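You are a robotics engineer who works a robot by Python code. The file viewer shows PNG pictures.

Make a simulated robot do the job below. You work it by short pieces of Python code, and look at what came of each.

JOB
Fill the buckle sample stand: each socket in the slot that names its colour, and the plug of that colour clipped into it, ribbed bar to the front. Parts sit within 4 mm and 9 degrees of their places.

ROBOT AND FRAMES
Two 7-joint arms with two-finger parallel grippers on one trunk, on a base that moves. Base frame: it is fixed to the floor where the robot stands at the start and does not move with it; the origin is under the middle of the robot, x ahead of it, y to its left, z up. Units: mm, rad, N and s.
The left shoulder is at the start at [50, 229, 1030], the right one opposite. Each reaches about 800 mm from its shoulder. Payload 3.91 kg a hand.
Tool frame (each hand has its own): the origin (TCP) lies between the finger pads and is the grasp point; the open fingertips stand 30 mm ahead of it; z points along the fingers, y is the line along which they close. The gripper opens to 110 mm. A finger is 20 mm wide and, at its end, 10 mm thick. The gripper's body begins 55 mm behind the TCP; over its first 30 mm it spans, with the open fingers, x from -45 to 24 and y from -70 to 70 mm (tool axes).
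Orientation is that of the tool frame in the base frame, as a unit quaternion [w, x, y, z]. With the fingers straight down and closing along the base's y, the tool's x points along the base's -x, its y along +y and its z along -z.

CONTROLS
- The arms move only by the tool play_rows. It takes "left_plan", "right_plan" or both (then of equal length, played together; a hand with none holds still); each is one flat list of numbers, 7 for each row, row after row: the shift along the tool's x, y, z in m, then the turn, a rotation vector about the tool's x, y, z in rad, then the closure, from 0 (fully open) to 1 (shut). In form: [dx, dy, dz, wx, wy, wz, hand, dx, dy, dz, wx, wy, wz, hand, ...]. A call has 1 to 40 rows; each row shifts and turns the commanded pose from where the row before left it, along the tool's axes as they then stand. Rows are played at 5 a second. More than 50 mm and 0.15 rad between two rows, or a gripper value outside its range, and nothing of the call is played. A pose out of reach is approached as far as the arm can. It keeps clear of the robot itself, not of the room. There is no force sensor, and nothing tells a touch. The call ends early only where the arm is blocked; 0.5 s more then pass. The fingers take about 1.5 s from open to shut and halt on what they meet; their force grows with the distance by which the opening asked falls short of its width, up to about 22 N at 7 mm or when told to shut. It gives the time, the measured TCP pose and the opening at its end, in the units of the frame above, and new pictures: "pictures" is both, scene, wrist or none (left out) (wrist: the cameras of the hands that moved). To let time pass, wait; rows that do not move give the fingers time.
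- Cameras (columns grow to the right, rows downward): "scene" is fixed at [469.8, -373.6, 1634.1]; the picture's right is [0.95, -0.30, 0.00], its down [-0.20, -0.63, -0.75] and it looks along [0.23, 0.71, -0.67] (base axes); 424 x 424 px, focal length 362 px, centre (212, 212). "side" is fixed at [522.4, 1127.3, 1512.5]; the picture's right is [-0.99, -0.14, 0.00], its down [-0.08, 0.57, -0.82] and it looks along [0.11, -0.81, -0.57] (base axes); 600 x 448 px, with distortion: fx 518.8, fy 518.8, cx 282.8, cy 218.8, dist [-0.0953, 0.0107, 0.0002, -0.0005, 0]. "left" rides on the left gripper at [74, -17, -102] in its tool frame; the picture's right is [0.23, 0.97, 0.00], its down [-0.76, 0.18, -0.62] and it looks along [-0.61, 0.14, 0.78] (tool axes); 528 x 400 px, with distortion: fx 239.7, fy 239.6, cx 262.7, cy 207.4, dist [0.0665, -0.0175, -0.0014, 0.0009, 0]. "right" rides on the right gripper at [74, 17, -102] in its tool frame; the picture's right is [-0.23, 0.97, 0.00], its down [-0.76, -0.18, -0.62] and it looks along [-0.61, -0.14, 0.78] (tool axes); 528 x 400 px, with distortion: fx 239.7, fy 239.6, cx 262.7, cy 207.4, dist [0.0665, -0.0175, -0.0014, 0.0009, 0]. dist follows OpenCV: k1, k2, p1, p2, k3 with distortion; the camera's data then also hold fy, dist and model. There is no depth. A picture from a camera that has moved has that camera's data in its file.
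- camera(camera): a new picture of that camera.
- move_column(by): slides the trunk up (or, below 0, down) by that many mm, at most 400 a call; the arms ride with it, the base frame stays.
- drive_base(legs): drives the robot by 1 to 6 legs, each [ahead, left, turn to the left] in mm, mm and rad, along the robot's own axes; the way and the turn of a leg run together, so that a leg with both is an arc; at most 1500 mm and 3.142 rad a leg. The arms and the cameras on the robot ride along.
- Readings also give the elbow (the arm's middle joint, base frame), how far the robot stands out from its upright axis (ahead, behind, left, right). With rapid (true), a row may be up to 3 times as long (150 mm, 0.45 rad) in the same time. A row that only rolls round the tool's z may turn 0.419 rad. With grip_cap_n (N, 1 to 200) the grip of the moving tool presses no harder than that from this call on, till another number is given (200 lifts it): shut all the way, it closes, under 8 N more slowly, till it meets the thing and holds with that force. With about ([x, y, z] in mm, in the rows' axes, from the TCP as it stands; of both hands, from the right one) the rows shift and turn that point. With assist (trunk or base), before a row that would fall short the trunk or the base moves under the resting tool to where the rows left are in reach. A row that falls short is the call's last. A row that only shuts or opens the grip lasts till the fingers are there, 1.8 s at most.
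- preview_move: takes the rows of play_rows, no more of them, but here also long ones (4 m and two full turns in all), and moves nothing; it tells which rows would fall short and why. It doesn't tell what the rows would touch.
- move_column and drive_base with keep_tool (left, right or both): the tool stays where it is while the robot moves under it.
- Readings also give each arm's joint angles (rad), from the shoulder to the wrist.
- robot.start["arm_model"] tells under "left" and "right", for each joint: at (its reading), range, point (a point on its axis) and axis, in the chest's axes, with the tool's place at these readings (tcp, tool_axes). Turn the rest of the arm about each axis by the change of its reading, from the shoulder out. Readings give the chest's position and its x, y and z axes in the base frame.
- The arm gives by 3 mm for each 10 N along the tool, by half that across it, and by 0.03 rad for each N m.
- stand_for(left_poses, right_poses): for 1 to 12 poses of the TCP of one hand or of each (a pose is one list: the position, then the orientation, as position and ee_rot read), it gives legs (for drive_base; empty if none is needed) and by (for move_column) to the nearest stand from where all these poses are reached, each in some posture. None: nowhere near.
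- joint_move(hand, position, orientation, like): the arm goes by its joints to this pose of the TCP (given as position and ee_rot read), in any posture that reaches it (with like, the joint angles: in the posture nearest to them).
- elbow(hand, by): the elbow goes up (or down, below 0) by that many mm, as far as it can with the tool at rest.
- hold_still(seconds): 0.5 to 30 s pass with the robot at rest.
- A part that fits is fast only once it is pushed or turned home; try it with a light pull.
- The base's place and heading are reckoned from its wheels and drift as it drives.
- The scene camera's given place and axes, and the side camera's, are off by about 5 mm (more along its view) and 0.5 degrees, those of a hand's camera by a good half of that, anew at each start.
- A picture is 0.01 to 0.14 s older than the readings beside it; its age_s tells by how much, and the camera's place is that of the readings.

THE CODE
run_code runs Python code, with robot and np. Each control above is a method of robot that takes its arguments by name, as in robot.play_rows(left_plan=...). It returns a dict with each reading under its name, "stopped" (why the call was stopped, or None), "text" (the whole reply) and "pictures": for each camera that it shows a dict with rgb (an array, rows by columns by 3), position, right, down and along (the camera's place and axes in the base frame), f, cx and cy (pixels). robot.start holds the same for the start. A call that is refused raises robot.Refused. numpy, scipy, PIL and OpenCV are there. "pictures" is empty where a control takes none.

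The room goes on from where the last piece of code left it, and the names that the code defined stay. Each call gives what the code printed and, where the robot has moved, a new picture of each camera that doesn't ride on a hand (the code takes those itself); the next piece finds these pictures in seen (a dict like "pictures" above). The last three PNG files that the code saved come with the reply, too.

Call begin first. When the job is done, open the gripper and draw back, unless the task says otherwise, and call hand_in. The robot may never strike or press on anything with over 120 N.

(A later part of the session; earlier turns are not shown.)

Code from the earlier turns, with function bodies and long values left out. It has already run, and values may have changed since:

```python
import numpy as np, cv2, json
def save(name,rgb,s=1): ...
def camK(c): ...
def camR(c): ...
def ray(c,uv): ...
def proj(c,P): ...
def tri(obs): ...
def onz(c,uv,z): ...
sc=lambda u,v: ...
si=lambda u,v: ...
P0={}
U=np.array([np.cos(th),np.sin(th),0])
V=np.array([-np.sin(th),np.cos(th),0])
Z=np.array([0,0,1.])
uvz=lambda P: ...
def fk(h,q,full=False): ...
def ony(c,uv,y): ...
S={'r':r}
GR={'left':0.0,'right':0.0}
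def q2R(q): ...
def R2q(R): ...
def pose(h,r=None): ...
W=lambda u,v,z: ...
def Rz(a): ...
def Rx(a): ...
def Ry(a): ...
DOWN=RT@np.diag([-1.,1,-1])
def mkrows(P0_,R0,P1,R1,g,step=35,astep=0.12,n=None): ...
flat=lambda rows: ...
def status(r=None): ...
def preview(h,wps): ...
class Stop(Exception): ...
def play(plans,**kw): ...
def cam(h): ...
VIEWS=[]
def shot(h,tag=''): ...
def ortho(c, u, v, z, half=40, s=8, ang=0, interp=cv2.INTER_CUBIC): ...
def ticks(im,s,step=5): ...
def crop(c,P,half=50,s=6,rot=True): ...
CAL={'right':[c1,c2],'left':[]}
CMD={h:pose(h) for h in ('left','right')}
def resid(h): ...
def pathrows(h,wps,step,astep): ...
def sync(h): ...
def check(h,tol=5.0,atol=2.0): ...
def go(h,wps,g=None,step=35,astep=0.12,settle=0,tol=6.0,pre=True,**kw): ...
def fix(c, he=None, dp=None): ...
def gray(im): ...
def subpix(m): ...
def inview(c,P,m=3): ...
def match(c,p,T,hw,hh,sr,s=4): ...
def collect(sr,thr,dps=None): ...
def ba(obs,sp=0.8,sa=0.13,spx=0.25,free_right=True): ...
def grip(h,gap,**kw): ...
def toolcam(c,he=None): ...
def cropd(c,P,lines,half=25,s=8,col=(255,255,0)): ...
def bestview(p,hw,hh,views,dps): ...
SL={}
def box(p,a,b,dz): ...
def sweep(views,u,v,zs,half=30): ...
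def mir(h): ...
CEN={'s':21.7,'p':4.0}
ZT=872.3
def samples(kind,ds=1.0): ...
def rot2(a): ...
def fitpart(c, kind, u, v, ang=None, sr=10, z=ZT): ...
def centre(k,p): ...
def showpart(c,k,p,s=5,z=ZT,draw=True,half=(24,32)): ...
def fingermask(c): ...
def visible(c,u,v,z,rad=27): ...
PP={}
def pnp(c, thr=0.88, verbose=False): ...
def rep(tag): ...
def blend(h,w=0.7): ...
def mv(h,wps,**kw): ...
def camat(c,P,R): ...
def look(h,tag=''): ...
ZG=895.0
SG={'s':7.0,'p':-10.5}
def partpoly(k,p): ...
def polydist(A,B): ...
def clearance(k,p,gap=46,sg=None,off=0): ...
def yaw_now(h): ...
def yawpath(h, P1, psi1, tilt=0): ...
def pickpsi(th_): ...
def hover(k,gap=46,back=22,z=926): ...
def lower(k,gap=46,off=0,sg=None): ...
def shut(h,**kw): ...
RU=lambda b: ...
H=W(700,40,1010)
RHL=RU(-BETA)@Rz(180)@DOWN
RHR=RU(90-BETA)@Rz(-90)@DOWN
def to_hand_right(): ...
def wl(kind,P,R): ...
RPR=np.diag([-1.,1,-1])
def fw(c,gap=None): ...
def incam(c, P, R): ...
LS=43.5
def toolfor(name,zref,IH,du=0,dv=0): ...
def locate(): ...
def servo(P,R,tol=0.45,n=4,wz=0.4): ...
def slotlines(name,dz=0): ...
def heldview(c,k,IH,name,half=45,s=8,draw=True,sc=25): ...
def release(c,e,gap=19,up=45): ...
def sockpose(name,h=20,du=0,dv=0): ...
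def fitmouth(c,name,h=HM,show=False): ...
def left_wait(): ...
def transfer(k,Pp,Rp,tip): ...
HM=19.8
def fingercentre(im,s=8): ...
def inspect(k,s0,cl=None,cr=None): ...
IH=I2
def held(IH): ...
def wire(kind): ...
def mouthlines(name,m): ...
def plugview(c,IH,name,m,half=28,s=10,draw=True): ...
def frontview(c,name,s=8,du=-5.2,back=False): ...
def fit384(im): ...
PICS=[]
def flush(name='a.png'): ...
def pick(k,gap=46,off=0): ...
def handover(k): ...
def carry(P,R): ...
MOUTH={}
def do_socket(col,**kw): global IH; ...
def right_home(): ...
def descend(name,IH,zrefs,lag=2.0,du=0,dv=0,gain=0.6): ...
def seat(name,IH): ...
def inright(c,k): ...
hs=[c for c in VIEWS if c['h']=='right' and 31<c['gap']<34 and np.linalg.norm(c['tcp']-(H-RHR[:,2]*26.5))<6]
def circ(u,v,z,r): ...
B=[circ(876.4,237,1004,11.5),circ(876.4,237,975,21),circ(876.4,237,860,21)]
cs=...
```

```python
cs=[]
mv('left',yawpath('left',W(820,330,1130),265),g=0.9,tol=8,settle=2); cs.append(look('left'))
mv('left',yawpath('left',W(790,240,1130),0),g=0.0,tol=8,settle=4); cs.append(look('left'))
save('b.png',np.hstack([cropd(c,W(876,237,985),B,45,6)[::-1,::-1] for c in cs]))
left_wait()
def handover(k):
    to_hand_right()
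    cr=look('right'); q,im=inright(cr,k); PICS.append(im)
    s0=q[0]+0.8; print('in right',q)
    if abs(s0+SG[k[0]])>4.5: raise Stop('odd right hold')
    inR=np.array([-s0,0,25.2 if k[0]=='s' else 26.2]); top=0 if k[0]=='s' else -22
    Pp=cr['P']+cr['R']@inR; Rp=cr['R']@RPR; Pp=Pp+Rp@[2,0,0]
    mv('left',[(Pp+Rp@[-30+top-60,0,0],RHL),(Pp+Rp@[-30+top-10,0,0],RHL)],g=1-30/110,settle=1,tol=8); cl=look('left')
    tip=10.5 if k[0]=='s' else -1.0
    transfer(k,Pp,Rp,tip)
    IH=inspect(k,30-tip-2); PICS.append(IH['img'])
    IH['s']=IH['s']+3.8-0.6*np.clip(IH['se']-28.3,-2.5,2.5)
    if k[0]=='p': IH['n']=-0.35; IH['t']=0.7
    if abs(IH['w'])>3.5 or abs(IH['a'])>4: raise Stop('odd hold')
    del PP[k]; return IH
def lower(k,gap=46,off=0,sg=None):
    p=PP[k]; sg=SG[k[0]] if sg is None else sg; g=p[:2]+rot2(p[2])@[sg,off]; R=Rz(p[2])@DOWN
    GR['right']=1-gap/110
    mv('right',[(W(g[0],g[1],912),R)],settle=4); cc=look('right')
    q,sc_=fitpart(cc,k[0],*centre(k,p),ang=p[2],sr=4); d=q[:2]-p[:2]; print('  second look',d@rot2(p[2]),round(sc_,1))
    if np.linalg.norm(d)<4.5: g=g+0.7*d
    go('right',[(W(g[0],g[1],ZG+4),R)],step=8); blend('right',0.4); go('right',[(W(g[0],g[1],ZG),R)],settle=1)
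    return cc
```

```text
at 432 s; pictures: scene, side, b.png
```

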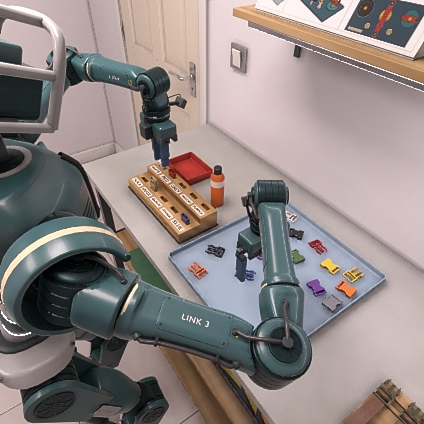

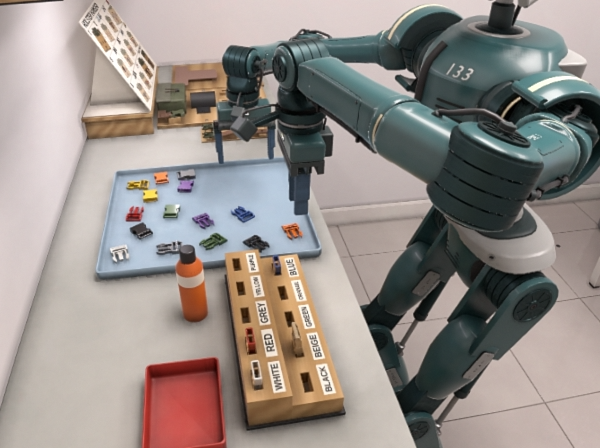

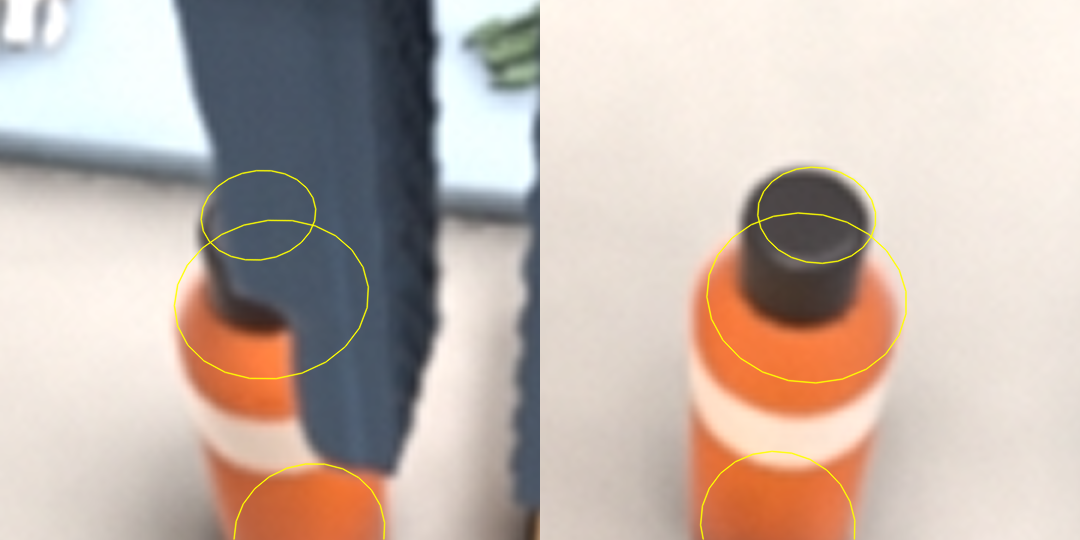

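```python
try:
    do_socket('purple'); flush('a.png'); do_socket('green')
finally: flush('b.png')
```

```text
s_purple fit [ 885.74 -166.25  257.32] was [ 887.47 -167.86  256.62] 6.5 clear (26.4, 's_orange')
  second look [1.56 0.97] 5.9
gap 32.5 z 894.8
in right [-12.25  -0.23   1.06]
left gap 11.0
left gap after 10.3
s_purple in hand: s 23.2 w 0.63 ang 0.04 score 6.1 | finger c -0.60 hw 10.10 end 29.7
  servo 1 err [-0.06 -1.33  1.11] 0.36 n 3 rms 0.005
  servo 3 err [ 0.22 -0.26  0.68] 0.37 n 3 rms 0.011
   42:(-1.2 0.5 -1.0) 36:(-0.6 -0.1 -1.6) 30:(-0.8 0.0 -1.8) 24:(-0.7 -0.2 -0.4) 21:(-0.5 0.1 0.3) 20:(0.3 -0.0 1.6) 18:(0.4 0.1 2.8) n 3
PURPLE mouth height at contact 20.8
mouth [0.08 0.4  0.72] 1.49
s_green fit [ 911.45 -103.82   81.05] was [ 912.54 -102.65   81.14] 6.1 clear (30.1, 's_yellow')
  second look [ 2.11 -1.36] 7.2
gap 32.7 z 894.2
in right [-8.48  0.06  0.11]
left gap 10.1
left gap after 10.1
s_green in hand: s 14.8 w -1.56 ang 0.40 score 6.3 | finger c -0.45 hw 10.10 end 29.6
  servo 1 err [ 0.62 -0.99  0.55] 0.24 n 8 rms 0.034
  servo 3 err [-0.37 -0.27 -0.6 ] 0.2 n 7 rms 0.036
   42:(-0.5 -0.1 0.1) 36:(-0.5 -0.2 0.8) 30:(0.6 -0.9 0.3) 24:(0.7 0.8 0.2) 21:(0.6 0.7 0.0) 20:(0.5 0.7 1.5) 18:(0.1 -0.0 2.9) n 6
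GREEN mouth height at contact 20.9
mouth [-0.4  -0.8   0.86] 1.33
at 521 s; pictures: scene, side, a.png, b.png
```

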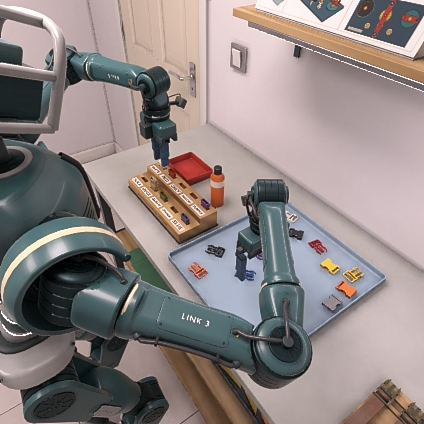

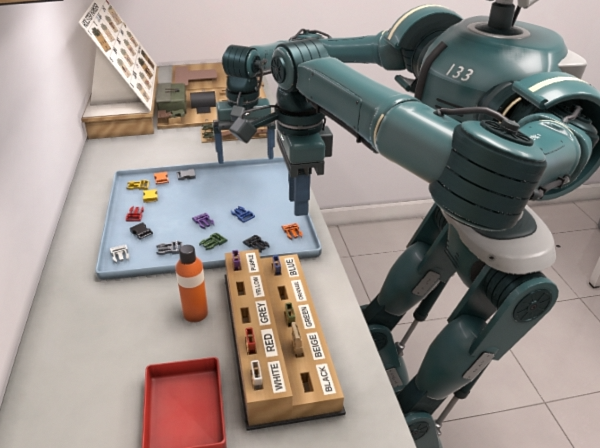

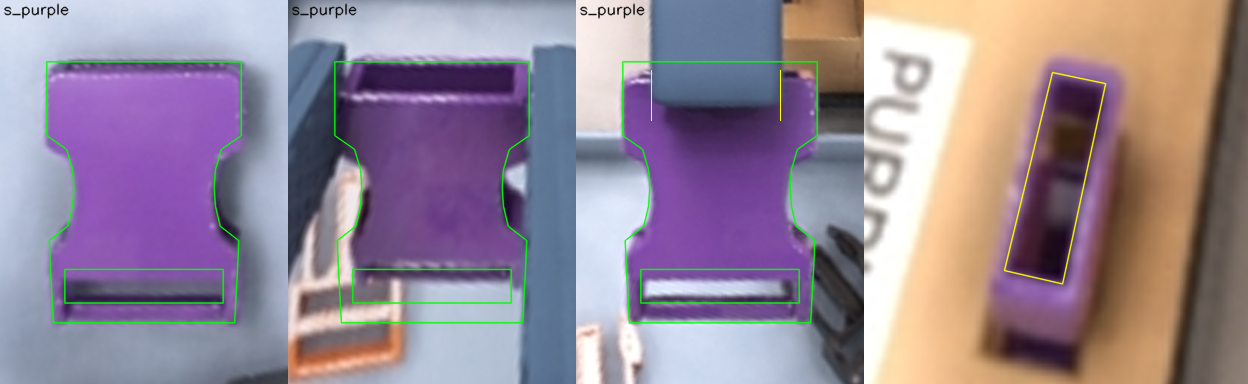

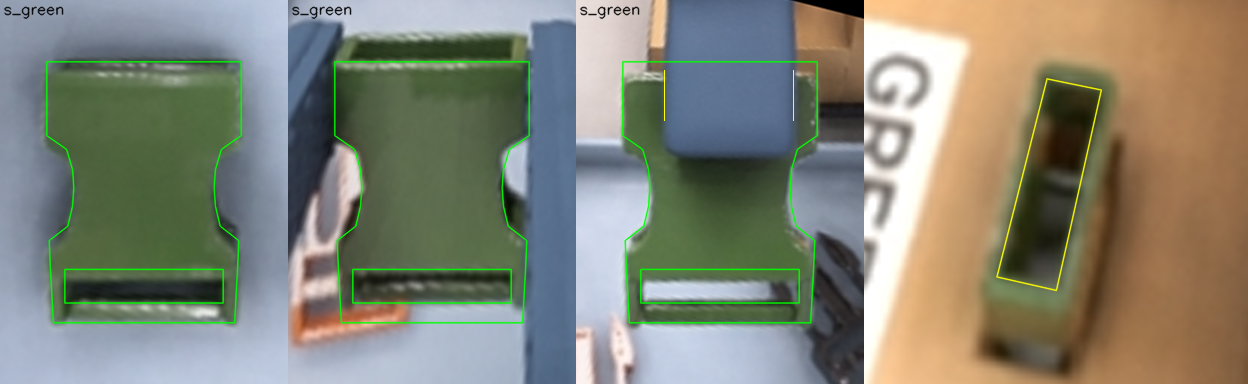

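```python
mv('right',[(W(700,-200,1120),Rz(-120)@DOWN)],tol=8)
r=robot.drive_base(legs=[[0,0,0.56]]); S['r']=r; print(r['text']); sync('left'); sync('right'); status()
```

```text
time: 525.0
left_position: [391.1, 602.2, 1108.3]
left_ee_rot: [0.004, 0.905, 0.426, -0.001]
left_finger_gap: 30.1
left_joint angles: [1.906, 0.737, -1.653, 1.979, -1.283, 1.6, 1.241]
left_elbow: [104.5, 693.6, 1281.0]
right_position: [748.5, 313.1, 1118.7]
right_ee_rot: [-0.002, 0.57, 0.822, 0.001]
right_finger_gap: 99.7
right_joint angles: [1.517, 1.154, -1.157, 1.951, -1.452, 1.915, -0.236]
right_elbow: [758.6, 30.4, 1204.7]
trunk travel left (down, up): [-425.0, 78.0]
robot x, y, heading: [250.9, 207.2, 0.88]
stands out: [497.0, 295.0, 483.0, 574.0]
chest position: [252.4, 205.3, 1205.1]
chest axes: [[0.6384, 0.7697, 0.0], [-0.7697, 0.6384, 0.0003], [0.0002, -0.0002, 1.0]]
left uvz [ 560.41  448.94 1108.3 ] x [ 0.85  0.53 -0.01] z [-0.   -0.01 -1.  ] gap 30.1 q [ 1.91  0.74 -1.65  1.98 -1.28  1.6   1.24] elb [ 317.  626. 1281.]
right uvz [ 808.96   62.24 1118.7 ] x [-0.04  1.    0.  ] z [-0.  0. -1.] gap 99.7 q [ 1.52  1.15 -1.16  1.95 -1.45  1.92 -0.24] elb [ 730. -209. 1205.]
t 525.0 chest [ 304.1   115.67 1205.1 ] stopped None
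at 525 s; pictures: scene, side
```

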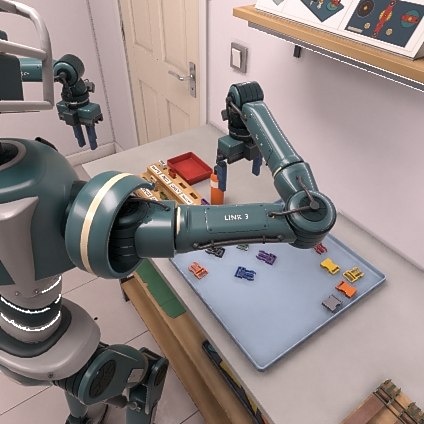

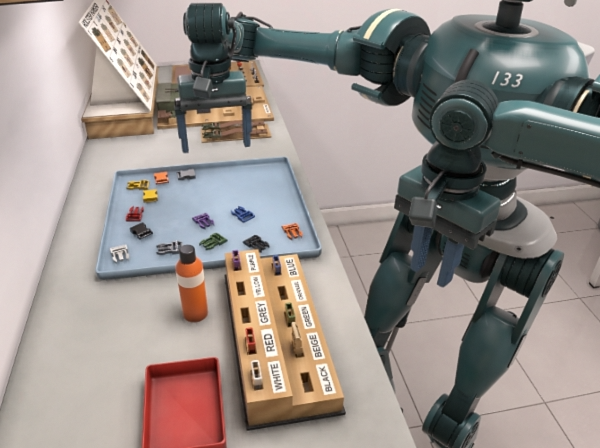

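```python
SV2=[]
mv('right',[(W(880,0,1050),Rz(-120)@DOWN)],g=0,tol=8)
for psi,u,v,z in [(-180,985,15,965),(-180,965,-110,965),(-180,955,-205,965),(-180,870,-215,960)]:
    try: mv('right',[(W(u,v,z),Rz(psi)@DOWN)],settle=2,tol=8)
    except Stop as e: print(psi,u,v,e); continue
    SV2.append(look('right',psi)); print(psi,u,v,S['r']['right_joint angles'])
ims=[]
for k in ['p_white','p_yellow','p_red','s_black','s_yellow','s_orange','s_grey','p_grey']:
    u,v=centre(k,PP[k]) if k in PP else (uvz(P0[k])+[-6,5,0])[:2]
    cand=[c for c in SV2 if visible(c,u,v,ZT,26)]
    if not cand: print(k,'not seen'); continue
    c=min(cand,key=lambda c:np.linalg.norm(c['position']-W(u,v,ZT))**2/(c['position'][2]-ZT)**1.2)
    q,sc_=fitpart(c,k[0],u,v,sr=12,ang=PP[k][2] if k in PP else None); print(k,q,round(sc_,1),PP.get(k)); PP[k]=q; ims.append(showpart(c,k,q,4))
save('a.png',np.hstack(ims))
save('b.png',np.hstack([ticks(ortho(SV2[2],975,-215,874,(75,90),4),4,10),ticks(ortho(SV2[3],880,-215,874,(75,90),4),4,10)]))
save('c.png',ticks(ortho(SV2[0],990,25,874,(100,80),4),4,10))
```

```text
-180 985 15 [1.299, 1.011, -1.293, 1.215, -1.716, 1.567, 0.744]
-180 965 -110 [1.208, 1.323, -1.267, 1.344, -1.649, 1.499, 0.567]
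-180 955 -205 [1.145, 1.478, -1.26, 1.269, -1.576, 1.445, 0.342]
-180 870 -215 [1.052, 1.765, -1.325, 1.679, -1.497, 1.299, 0.475]
p_white [1022.31   51.34  103.78] 10.2 None
p_yellow [ 995.99 -212.48  355.63] 9.8 None
p_red [998.7  -84.51 261.68] 8.1 [997.3  -89.52 260.67]
s_black [991.99 -32.29 120.85] 8.4 [992.17 -35.5  121.31]
s_yellow [ 966.04 -137.09  273.  ] 8.2 [ 965.52 -141.15  271.91]
s_orange [ 945.12 -253.36   96.38] 8.8 [ 944.33 -256.49   97.03]
s_grey [ 860.51 -241.77    5.8 ] 7.3 [ 859.08 -244.61    5.38]
p_grey [920.44  54.08   0.56] 6.7 [917.6   51.59   0.09]
at 533 s; pictures: scene, side, a.png, b.png, c.png
```

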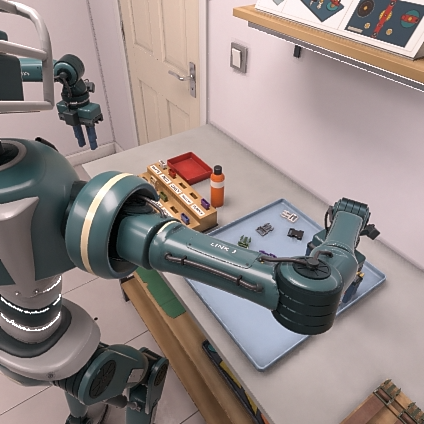

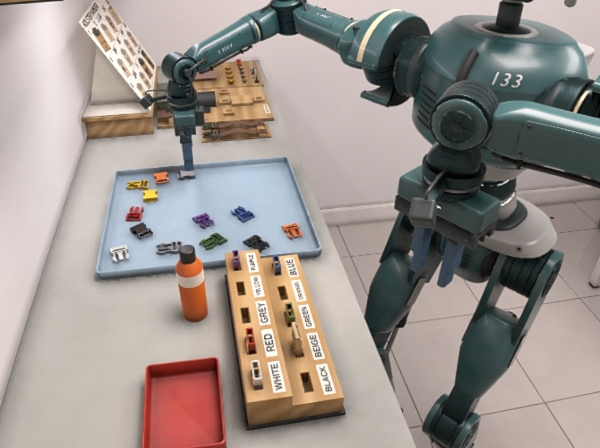

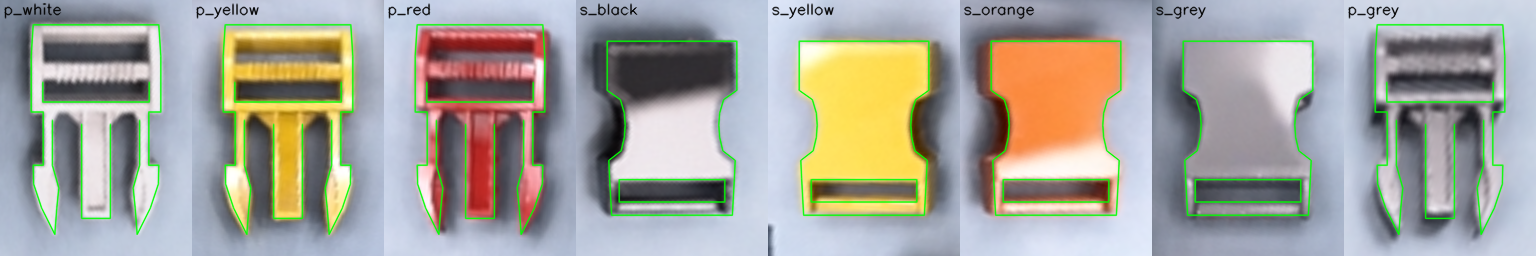

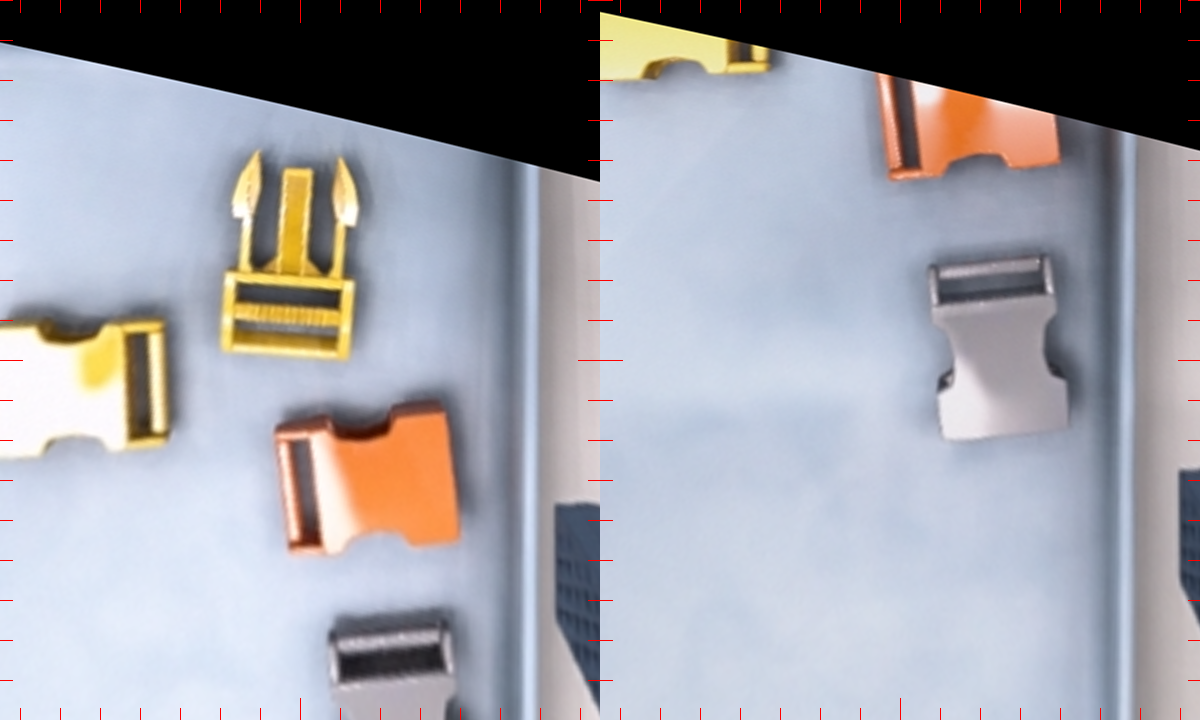

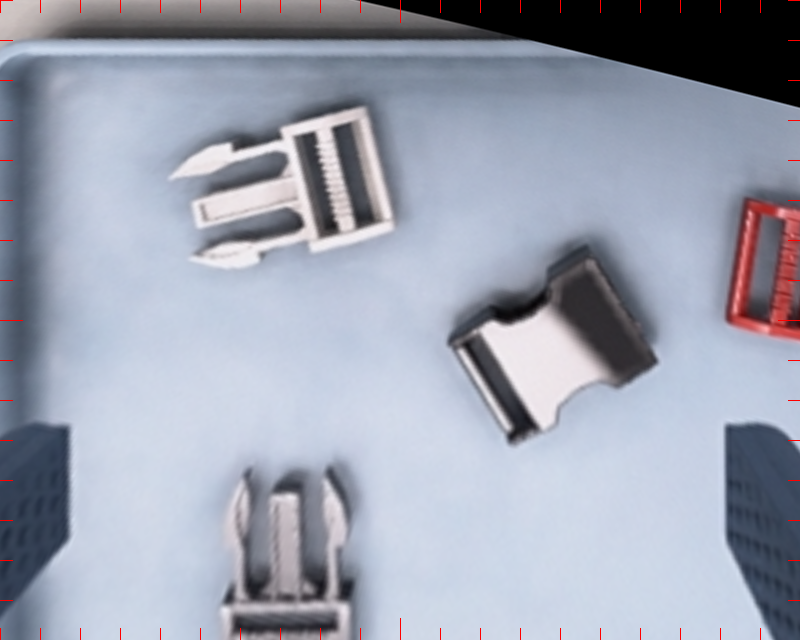

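```python
OFFT=np.array([1.3,3.5,0])
for k in ('p_black','p_green','p_purple','p_blue'): PP[k]=PP[k]+OFFT
def putdown(k,cen,th_,sg,psi,gap=46):
    o=np.array(cen)-rot2(th_)@[CEN[k[0]],0]; p=np.r_[o,th_]; g=o+rot2(th_)@[sg,0]; R=Rz(psi)@DOWN
    print('  dest clear',clearance(k,p,gap),min(polydist(partpoly(k,p),partpoly(j,q)) for j,q in PP.items() if j!=k))
    mv('right',yawpath('right',W(g[0],g[1],945),psi),tol=8); mv('right',[(W(g[0],g[1],905),R)],step=15,settle=1); look('right')
    go('right',[(W(g[0],g[1],ZG+0.8),R)],step=5,settle=1); grip('right',gap)
    go('right',[(W(g[0],g[1],910),R)],step=10); mv('right',[(W(g[0],g[1],950),R)],settle=1)
    PP[k]=p; c=look('right'); q,sc_=fitpart(c,k[0],*cen,ang=th_,sr=7); PP[k]=q; print('  now',k,q,round(sc_,1)); PICS.append(showpart(c,k,q,6))
def relocate(k,cen,gap=46):
    pick(k,gap); PICS.pop(); putdown(k,cen,270,SG[k[0]],-90)
try:
    relocate('s_yellow',(850,-125)); relocate('p_yellow',(785,-205)); relocate('s_orange',(785,-125),gap=42)
finally: flush()
```

```text
s_yellow fit [ 965.64 -134.52  272.31] was [ 966.04 -137.09  273.  ] 7.7 clear (14.1, 'p_red')
  second look [ 2.49 -0.7 ] 7.8
gap 32.2 z 895.0
  dest clear (44.3, 'p_purple') 43.891963958740234
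  now s_yellow [ 848.8  -103.15  270.66] 7.6
p_yellow fit [ 994.23 -211.59  356.01] was [ 995.99 -212.48  355.63] 9.1 clear (10.9, 's_orange')
  second look [-1.16 -1.33] 8.3
gap 32.1 z 895.9
  dest clear (36.7, 's_yellow') 45.15987937318977
  now p_yellow [ 786.04 -202.29  270.3 ] 8.2
s_orange fit [ 946.19 -254.35   97.82] was [ 945.12 -253.36   96.38] 7.6 clear (8.4, 's_grey')
  second look [0.62 0.65] 7.1
gap 32.3 z 895.0
  dest clear (14.0, 's_yellow') 27.459308050453778
  now s_orange [ 784.23 -104.63  270.74] 6.7
at 584 s; pictures: scene, side, a.png
```

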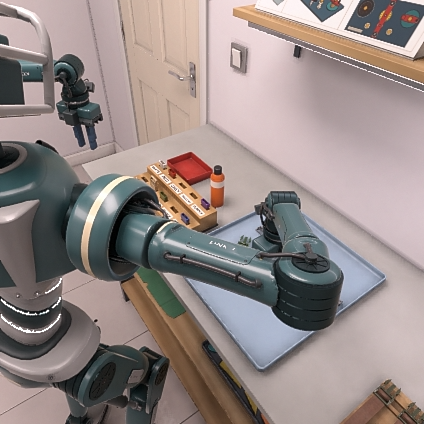

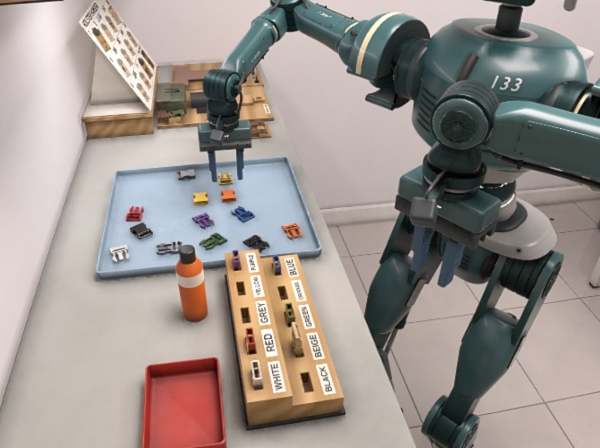

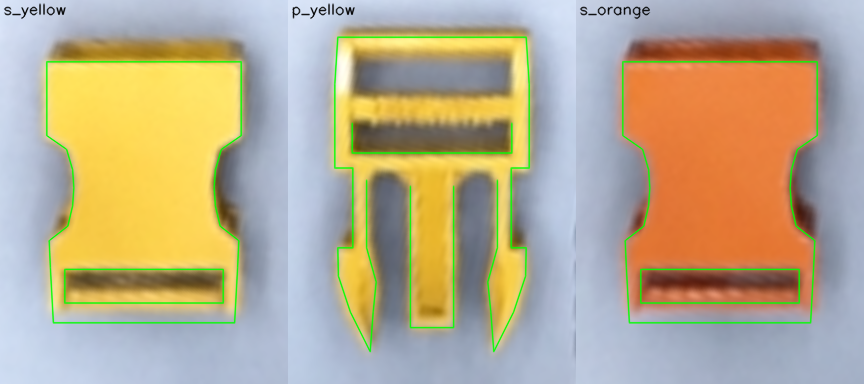

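```python
def lengthgrasp(k,gap,psi,sc0,cap=None,woff=0):
    p=PP[k]; c=p[:2]+rot2(p[2])@[sc0,woff]; R=Rz(psi)@DOWN; hv=c+rot2(psi)@[22,0]
    GR['right']=1-90/110
    mv('right',yawpath('right',W(hv[0],hv[1],955),psi),tol=8); mv('right',[(W(hv[0],hv[1],926),R)],settle=3)
    cc=look('right'); q,sc_=fitpart(cc,k[0],*centre(k,p),ang=p[2],sr=7); print(k,q,p,round(sc_,1)); PP[k]=q; PICS.append(showpart(cc,k,q,6))
    c=q[:2]+rot2(q[2])@[sc0,woff]; R=Rz(psi+q[2]-p[2])@DOWN; GR['right']=1-gap/110
    mv('right',[(W(c[0],c[1],912),R)],settle=4); cc=look('right')
    q2,sc_=fitpart(cc,k[0],*centre(k,q),ang=q[2],sr=4); d=q2[:2]-q[:2]; print('  second look',d)
    if np.linalg.norm(d)<4.5: c=c+0.7*d
    go('right',[(W(c[0],c[1],ZG+4),R)],step=8); blend('right',0.4); go('right',[(W(c[0],c[1],ZG),R)],settle=1)
    g=shut('right',**({'grip_cap_n':cap} if cap else {})); print('gap',g); PICS.append(shot('right')['rgb'][40:240,160:360][::-1,::-1]); return g
try:
    k='s_grey'; g=lengthgrasp(k,58,PP[k][2]-90,21.7)
    if not 40<g<46: raise Stop('odd')
    go('right',[(CMD['right'][0]+[0,0,8],CMD['right'][1])]); mv('right',[(CMD['right'][0]+[0,0,42],CMD['right'][1])],step=25)
    putdown(k,(720,-205),270,21.7,-180,gap=58); flush('a.png')
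    relocate('s_black',(720,-125)); relocate('p_red',(850,-205))
finally: flush('b.png')
```

```text
s_grey [ 859.9  -241.22    6.11] [ 860.51 -241.77    5.8 ] 6.8
  second look [ 0.33 -0.25]
gap 43.0
  dest clear (10.1, 'p_yellow') 33.337796586295795
  now s_grey [ 718.31 -182.96  271.79] 7.5
s_black fit [991.32 -32.26 121.94] was [991.99 -32.29 120.85] 7.2 clear (18.2, 'p_red')
  second look [ 1.41 -1.  ] 7.5
gap 32.6 z 895.1
  dest clear (14.4, 's_orange') 31.6285400390625
  now s_black [ 718.38 -102.32  269.89] 6.9
p_red fit [998.02 -81.94 261.28] was [998.7  -84.51 261.68] 8.2 clear (90.6, 'p_white')
  second look [-0.87 -0.15] 8.0
gap 32.2 z 895.9
  dest clear (14.2, 'p_yellow') 31.206569029505975
  now p_red [ 851.36 -201.64  270.05] 7.2
at 630 s; pictures: scene, side, a.png, b.png
```

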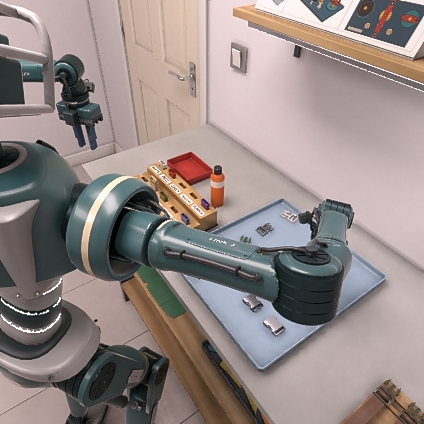

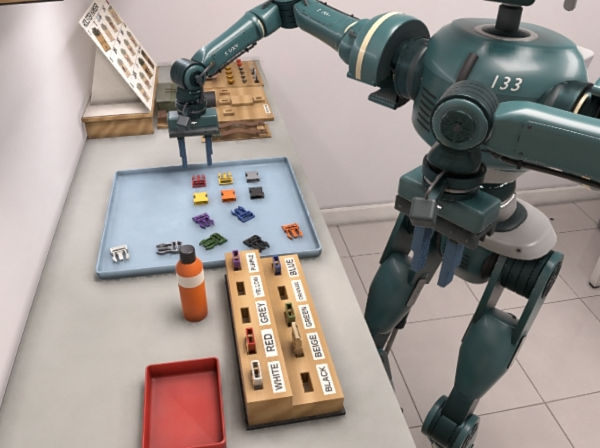

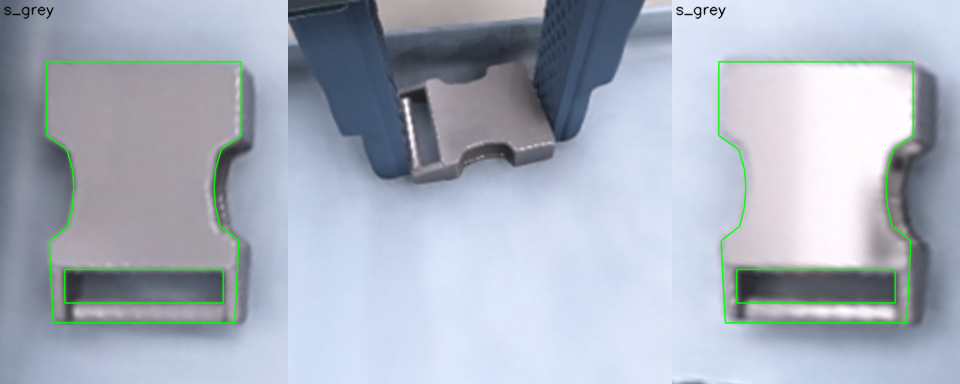

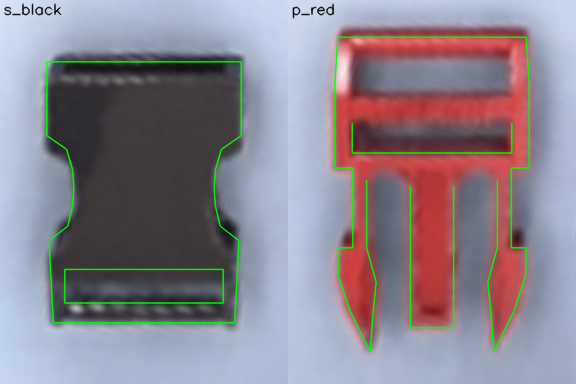

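```python
try:
    relocate('p_grey',(910,-125))
    k='p_white'; psi=PP[k][2]-270; g=lengthgrasp(k,66,psi,4.4,cap=6)
    if not 45<g<55: raise Stop('odd')
    P,R=CMD['right']; go('right',[(P+Z*1.5,R),(P+Z*1.5-U*40-V*15,R)],step=8,settle=1); print(S['r']['right_finger_gap'])
    grip('right',66,grip_cap_n=200); P,R=CMD['right']; go('right',[(P+Z*15,R)],step=8); mv('right',[(P+Z*45,R)],settle=2)
    c=look('right'); cen=centre(k,PP[k])+[-40,-15]; PP[k],sc_=fitpart(c,'p',*cen,ang=PP[k][2],sr=9); print(PP[k],sc_); PICS.append(showpart(c,k,PP[k],6))
finally: flush()
```

```text
p_grey fit [914.25  53.9    1.19] was [920.44  54.08   0.56] 5.6 clear (34.1, 'p_green')
Traceback (most recent call last):
  File "code46", line 3, in <module>
    relocate('p_grey',(910,-125))
    ~~~~~~~~^^^^^^^^^^^^^^^^^^^^^
  File "code44", line 12, in relocate
    pick(k,gap); PICS.pop(); putdown(k,cen,270,SG[k[0]],-90)
    ~~~~^^^^^^^
  File "code37", line 8, in pick
    if np.linalg.norm(centre(k,old)-centre(k,PP[k]))>6: raise Stop('fit jumped')
                                                        ^^^^^^^^^^^^^^^^^^^^^^^^
Stop: fit jumped
at 634 s; pictures: scene, side, a.png
```

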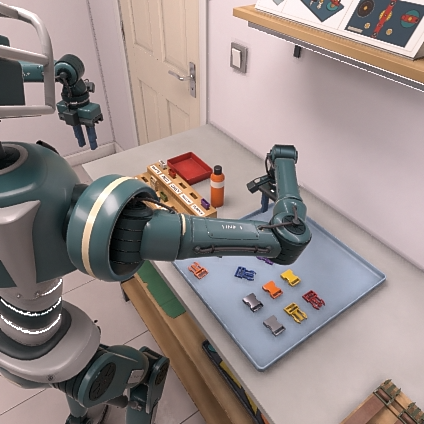

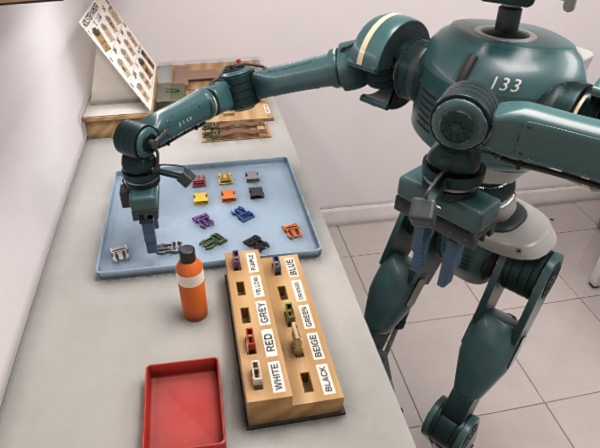

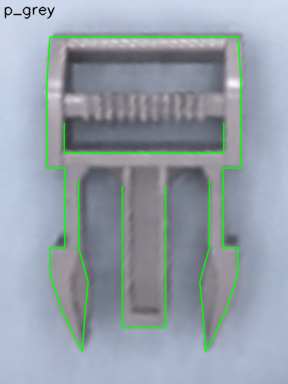

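```python
try:
    relocate('p_grey',(910,-125))
    k='p_white'; psi=PP[k][2]-270; g=lengthgrasp(k,66,psi,4.4,cap=6)
    if not 45<g<55: raise Stop('odd')
    P,R=CMD['right']; go('right',[(P+Z*1.5,R),(P+Z*1.5-U*40-V*15,R)],step=8,settle=1); print(S['r']['right_finger_gap'])
    grip('right',66,grip_cap_n=200); P,R=CMD['right']; go('right',[(P+Z*15,R)],step=8); mv('right',[(P+Z*45,R)],settle=2)
    c=look('right'); cen=centre(k,PP[k])+[-40,-15]; PP[k],sc_=fitpart(c,'p',*cen,ang=PP[k][2],sr=9); print(PP[k],sc_); PICS.append(showpart(c,k,PP[k],6))
finally: flush()
```

```text
p_grey fit [915.28  54.62   1.49] was [914.25  53.9    1.19] 5.7 clear (34.8, 'p_green')
  second look [-1.83 -0.6 ] 6.0
gap 32.3 z 894.6
  dest clear (11.2, 's_yellow') 28.1063232421875
  now p_grey [ 908.8  -122.63  270.01] 6.2
p_white [1021.53   52.42  103.05] [1022.31   51.34  103.78] 9.6
  second look [ 0.79 -0.03]
gap 51.8
51.3
[971.98  41.31 100.19] 4.215899207645206
at 660 s; pictures: scene, side, a.png
```

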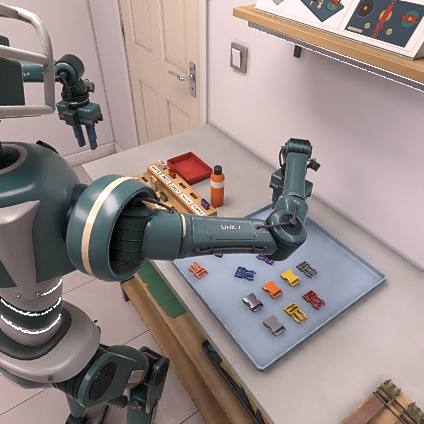

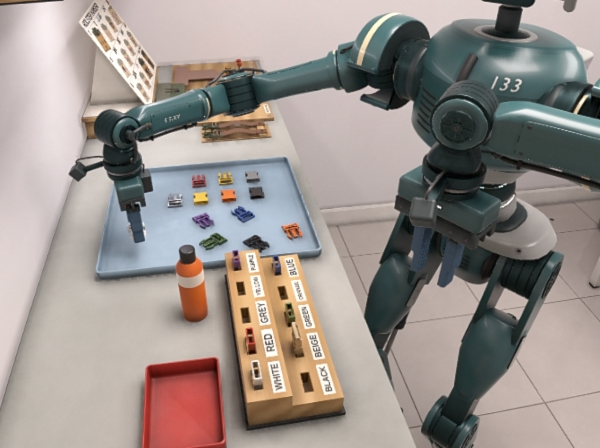

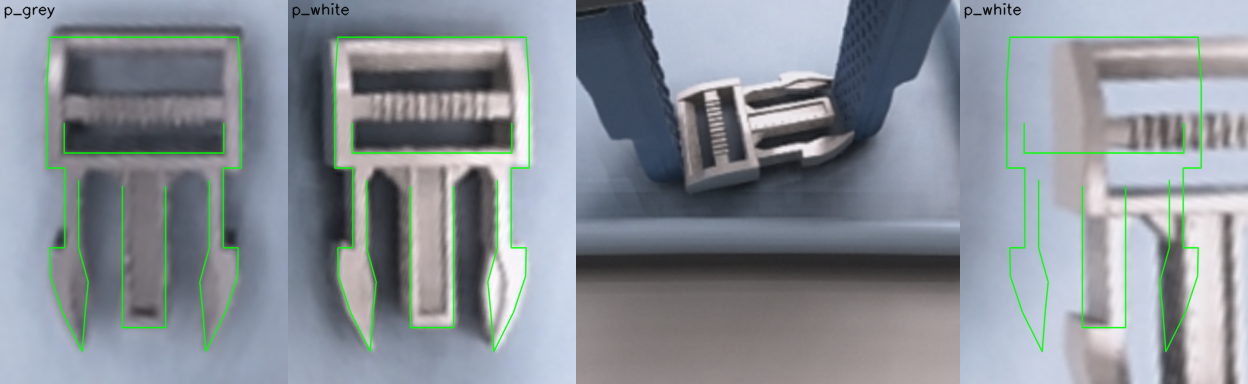

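```python
c=shot('right'); status(); save('a.png',c['rgb'][20:260,120:420][::-1,::-1],4)
s_=robot.camera(camera='side')['pictures']['side']['rgb']; save('b.png',s_[190:270,100:180],8)
```

```text
left uvz [ 561.2   449.73 1109.1 ] x [ 0.85  0.53 -0.01] z [-0.   -0.01 -1.  ] gap 30.1 q [ 1.92  0.73 -1.65  1.97 -1.26  1.61  1.24] elb [ 315.  620. 1279.]
right uvz [979.65  38.86 940.4 ] x [ 0.98  0.22 -0.  ] z [-0.  0. -1.] gap 66.2 q [ 1.06  0.89 -0.92  1.19 -1.95  1.67  0.52] elb [ 746. -149. 1110.]
t 660.3 chest [ 303.18  116.39 1197.9 ] stopped None
at 660 s; pictures: a.png, b.png
```

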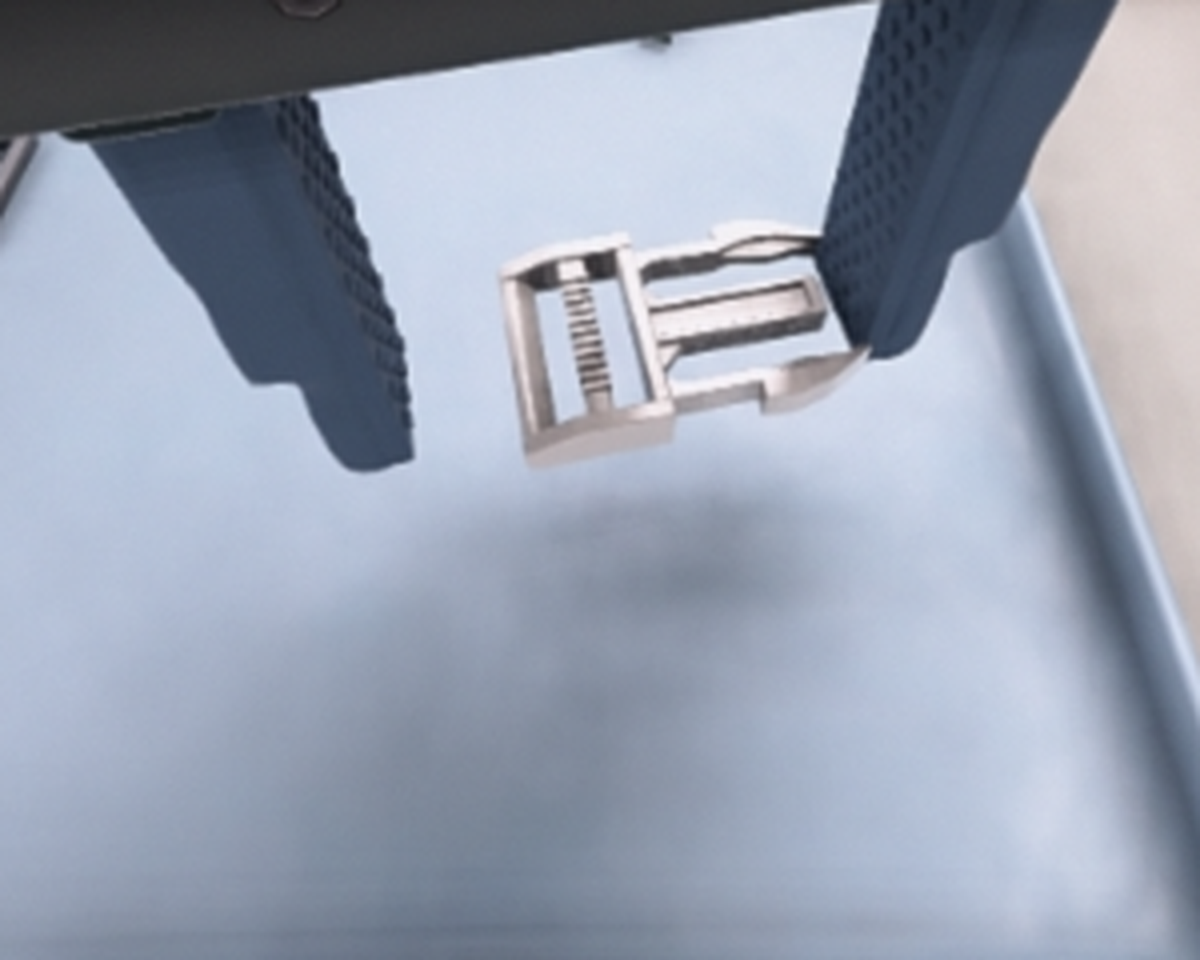

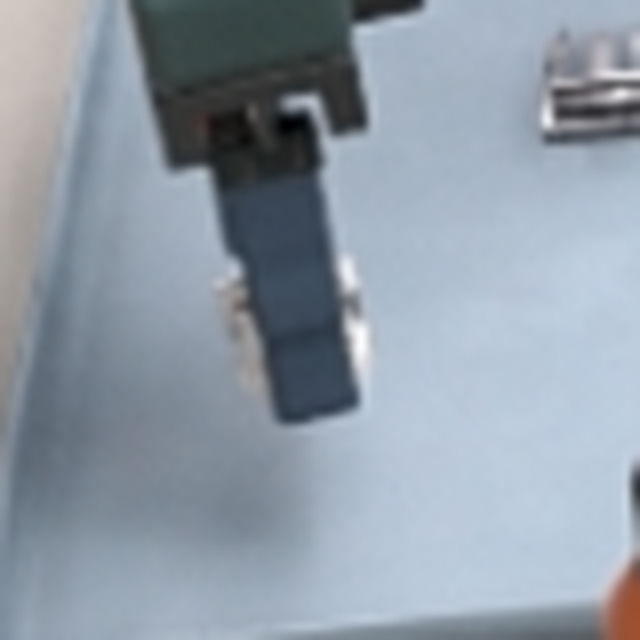

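```python
Rq=Rz(-135)@DOWN
GR['right']=1-80/110
mv('right',[(W(985,0,906),Rz(-160)@DOWN)],step=8,astep=0.06)
for g in (90,100,110): grip('right',g)
mv('right',[(W(1005,-69,916),Rq),(W(1038,-69,916),Rq)],step=8,astep=0.06,settle=2); c0=look('right')
print(S['r']['right_joint angles'])
print(preview('right',[(W(1038,-69,896),Rq),(W(1054,-37,896),Rq)])['text'])
save('a.png',c0['rgb'][:260][::-1,::-1],2.5); save('b.png',ticks(ortho(c0,1038,-69,882,(75,60),5),5,10))
```

```text
[1.119, 0.916, -0.956, 0.773, -1.934, 1.546, -0.445]
every row is in reach
at 668 s; pictures: scene, side, a.png, b.png
```

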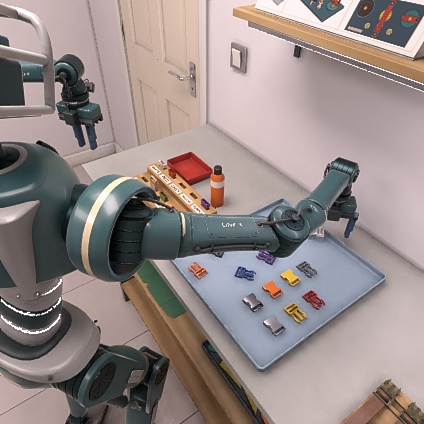

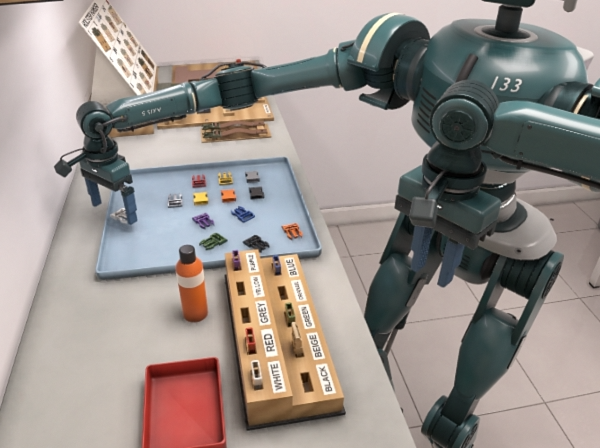

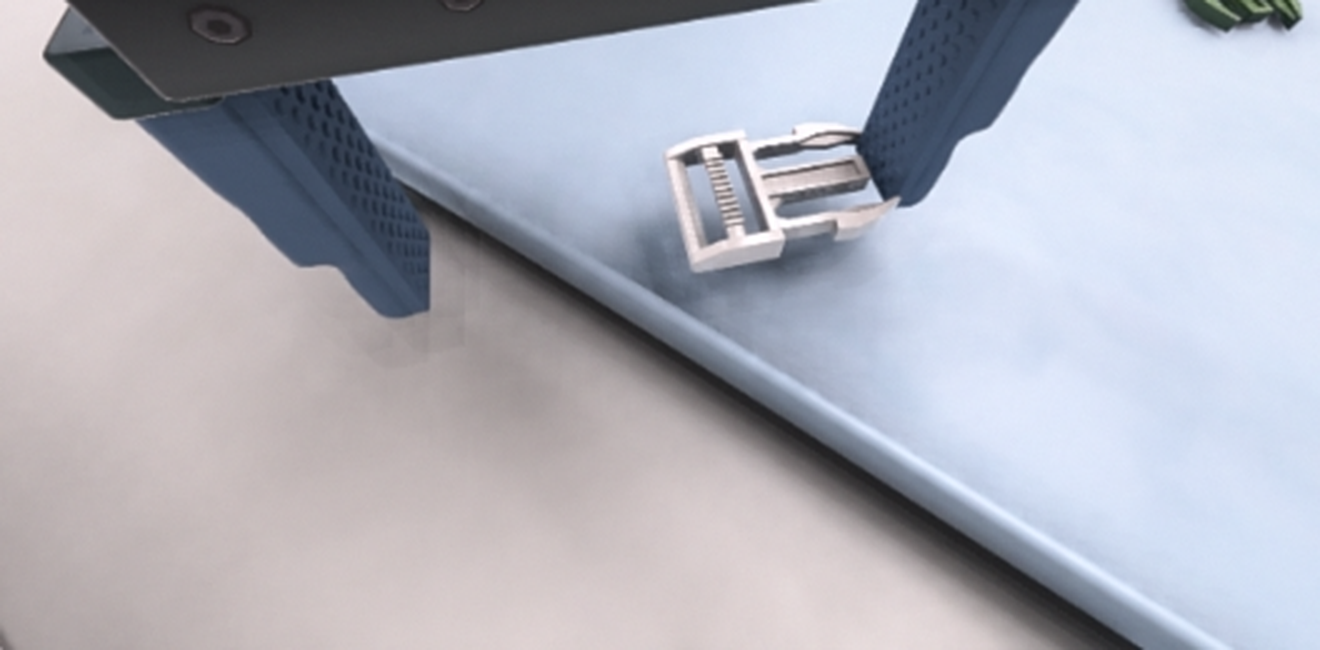

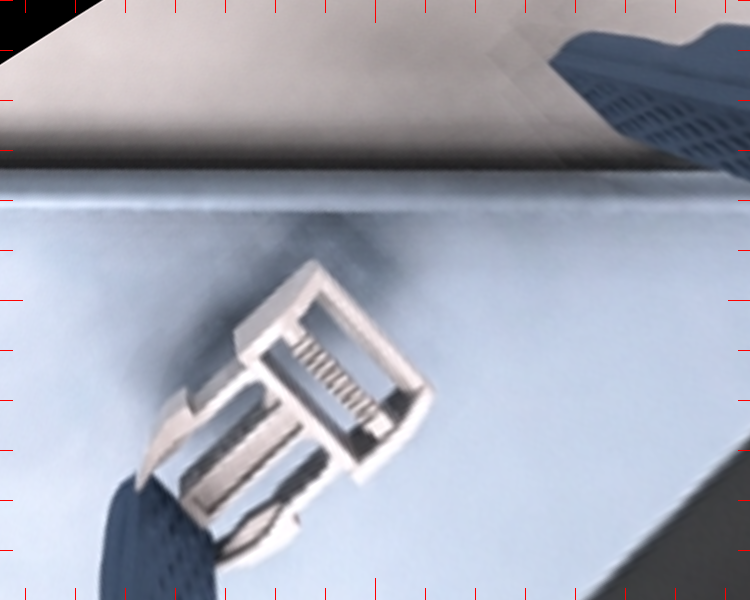

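```python
mv('right',[(W(1038,-69,900),Rq)],step=5); go('right',[(W(1038,-69,896),Rq)],settle=1)
for d in (6,10,13,16):
    go('right',[(W(1038+d,-69+2*d,896),Rq)],step=4,settle=1); c=shot('right'); PICS.append(c['rgb'][50:230,110:310][::-1,::-1]); print(d,resid('right')[0])
flush()
```

```text
6 [ 0.95 -0.31  1.4 ]
10 [ 0.01 -1.31  2.  ]
13 [ 0.94 -1.45  1.2 ]
16 [-0.37  0.21  0.4 ]
at 673 s; pictures: scene, side, a.png
```

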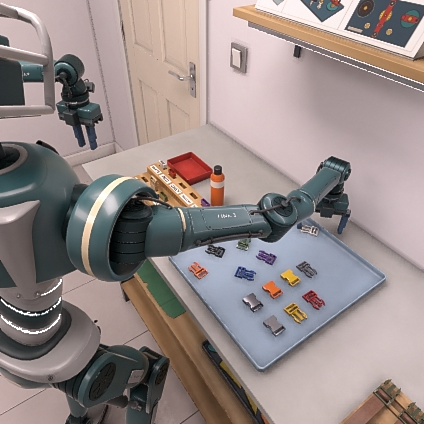

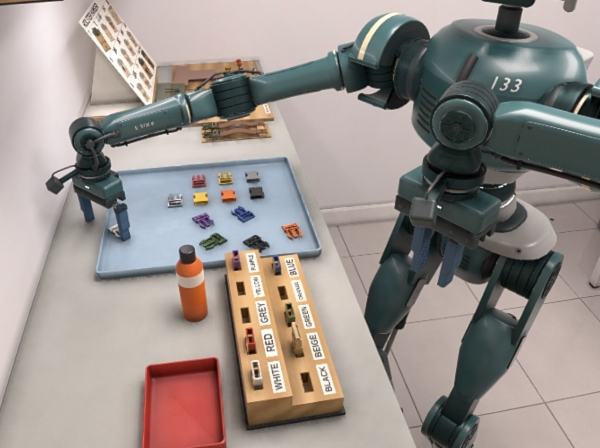

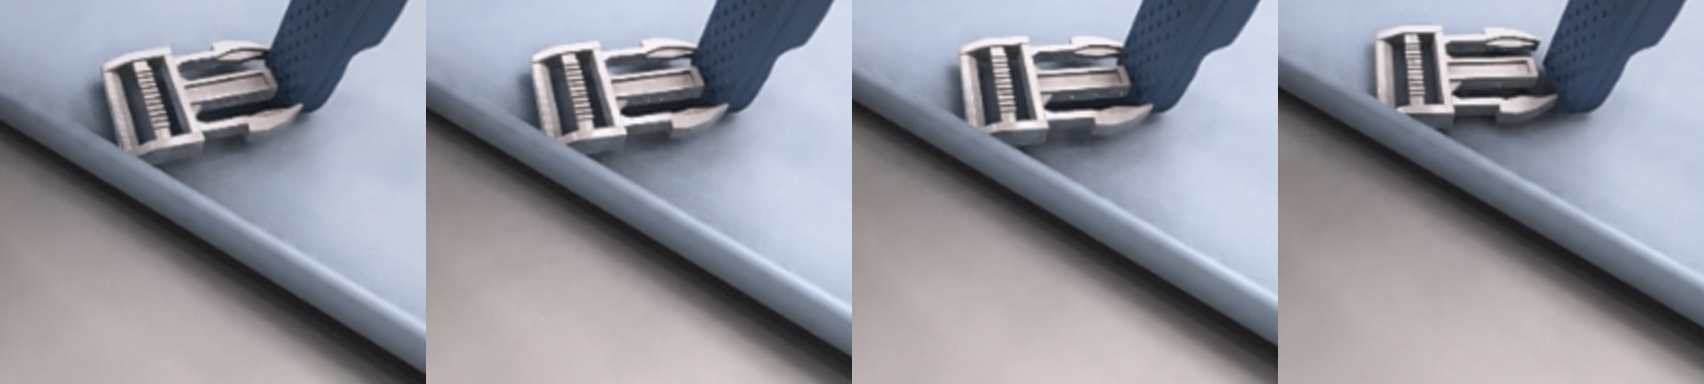

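```python
k='p_white'
go('right',[(W(1052,-34,897),Rq),(W(1050,-34,912),Rq)],step=6); mv('right',[(W(1040,-34,930),Rq)],step=12)
mv('right',[(W(1000,-40,932),Rz(-160)@DOWN)],settle=2); c=look('right')
PP[k],sc_=fitpart(c,'p',1024,-28,ang=127,sr=13); print(PP[k],sc_); PICS.append(showpart(c,k,PP[k],6))
p=PP[k]; g=p[:2]+rot2(p[2])@[-2,0]; print('press at',g,'corners',partpoly(k,p))
flush()
```

```text
[1030.34  -27.66  122.63] 9.68152684154528
press at [1031.42  -29.35] corners [[1028.47  -54.98]
 [ 999.89  -10.35]
 [1027.35    7.23]
 [1055.93  -37.4 ]]
at 676 s; pictures: scene, side, a.png
```

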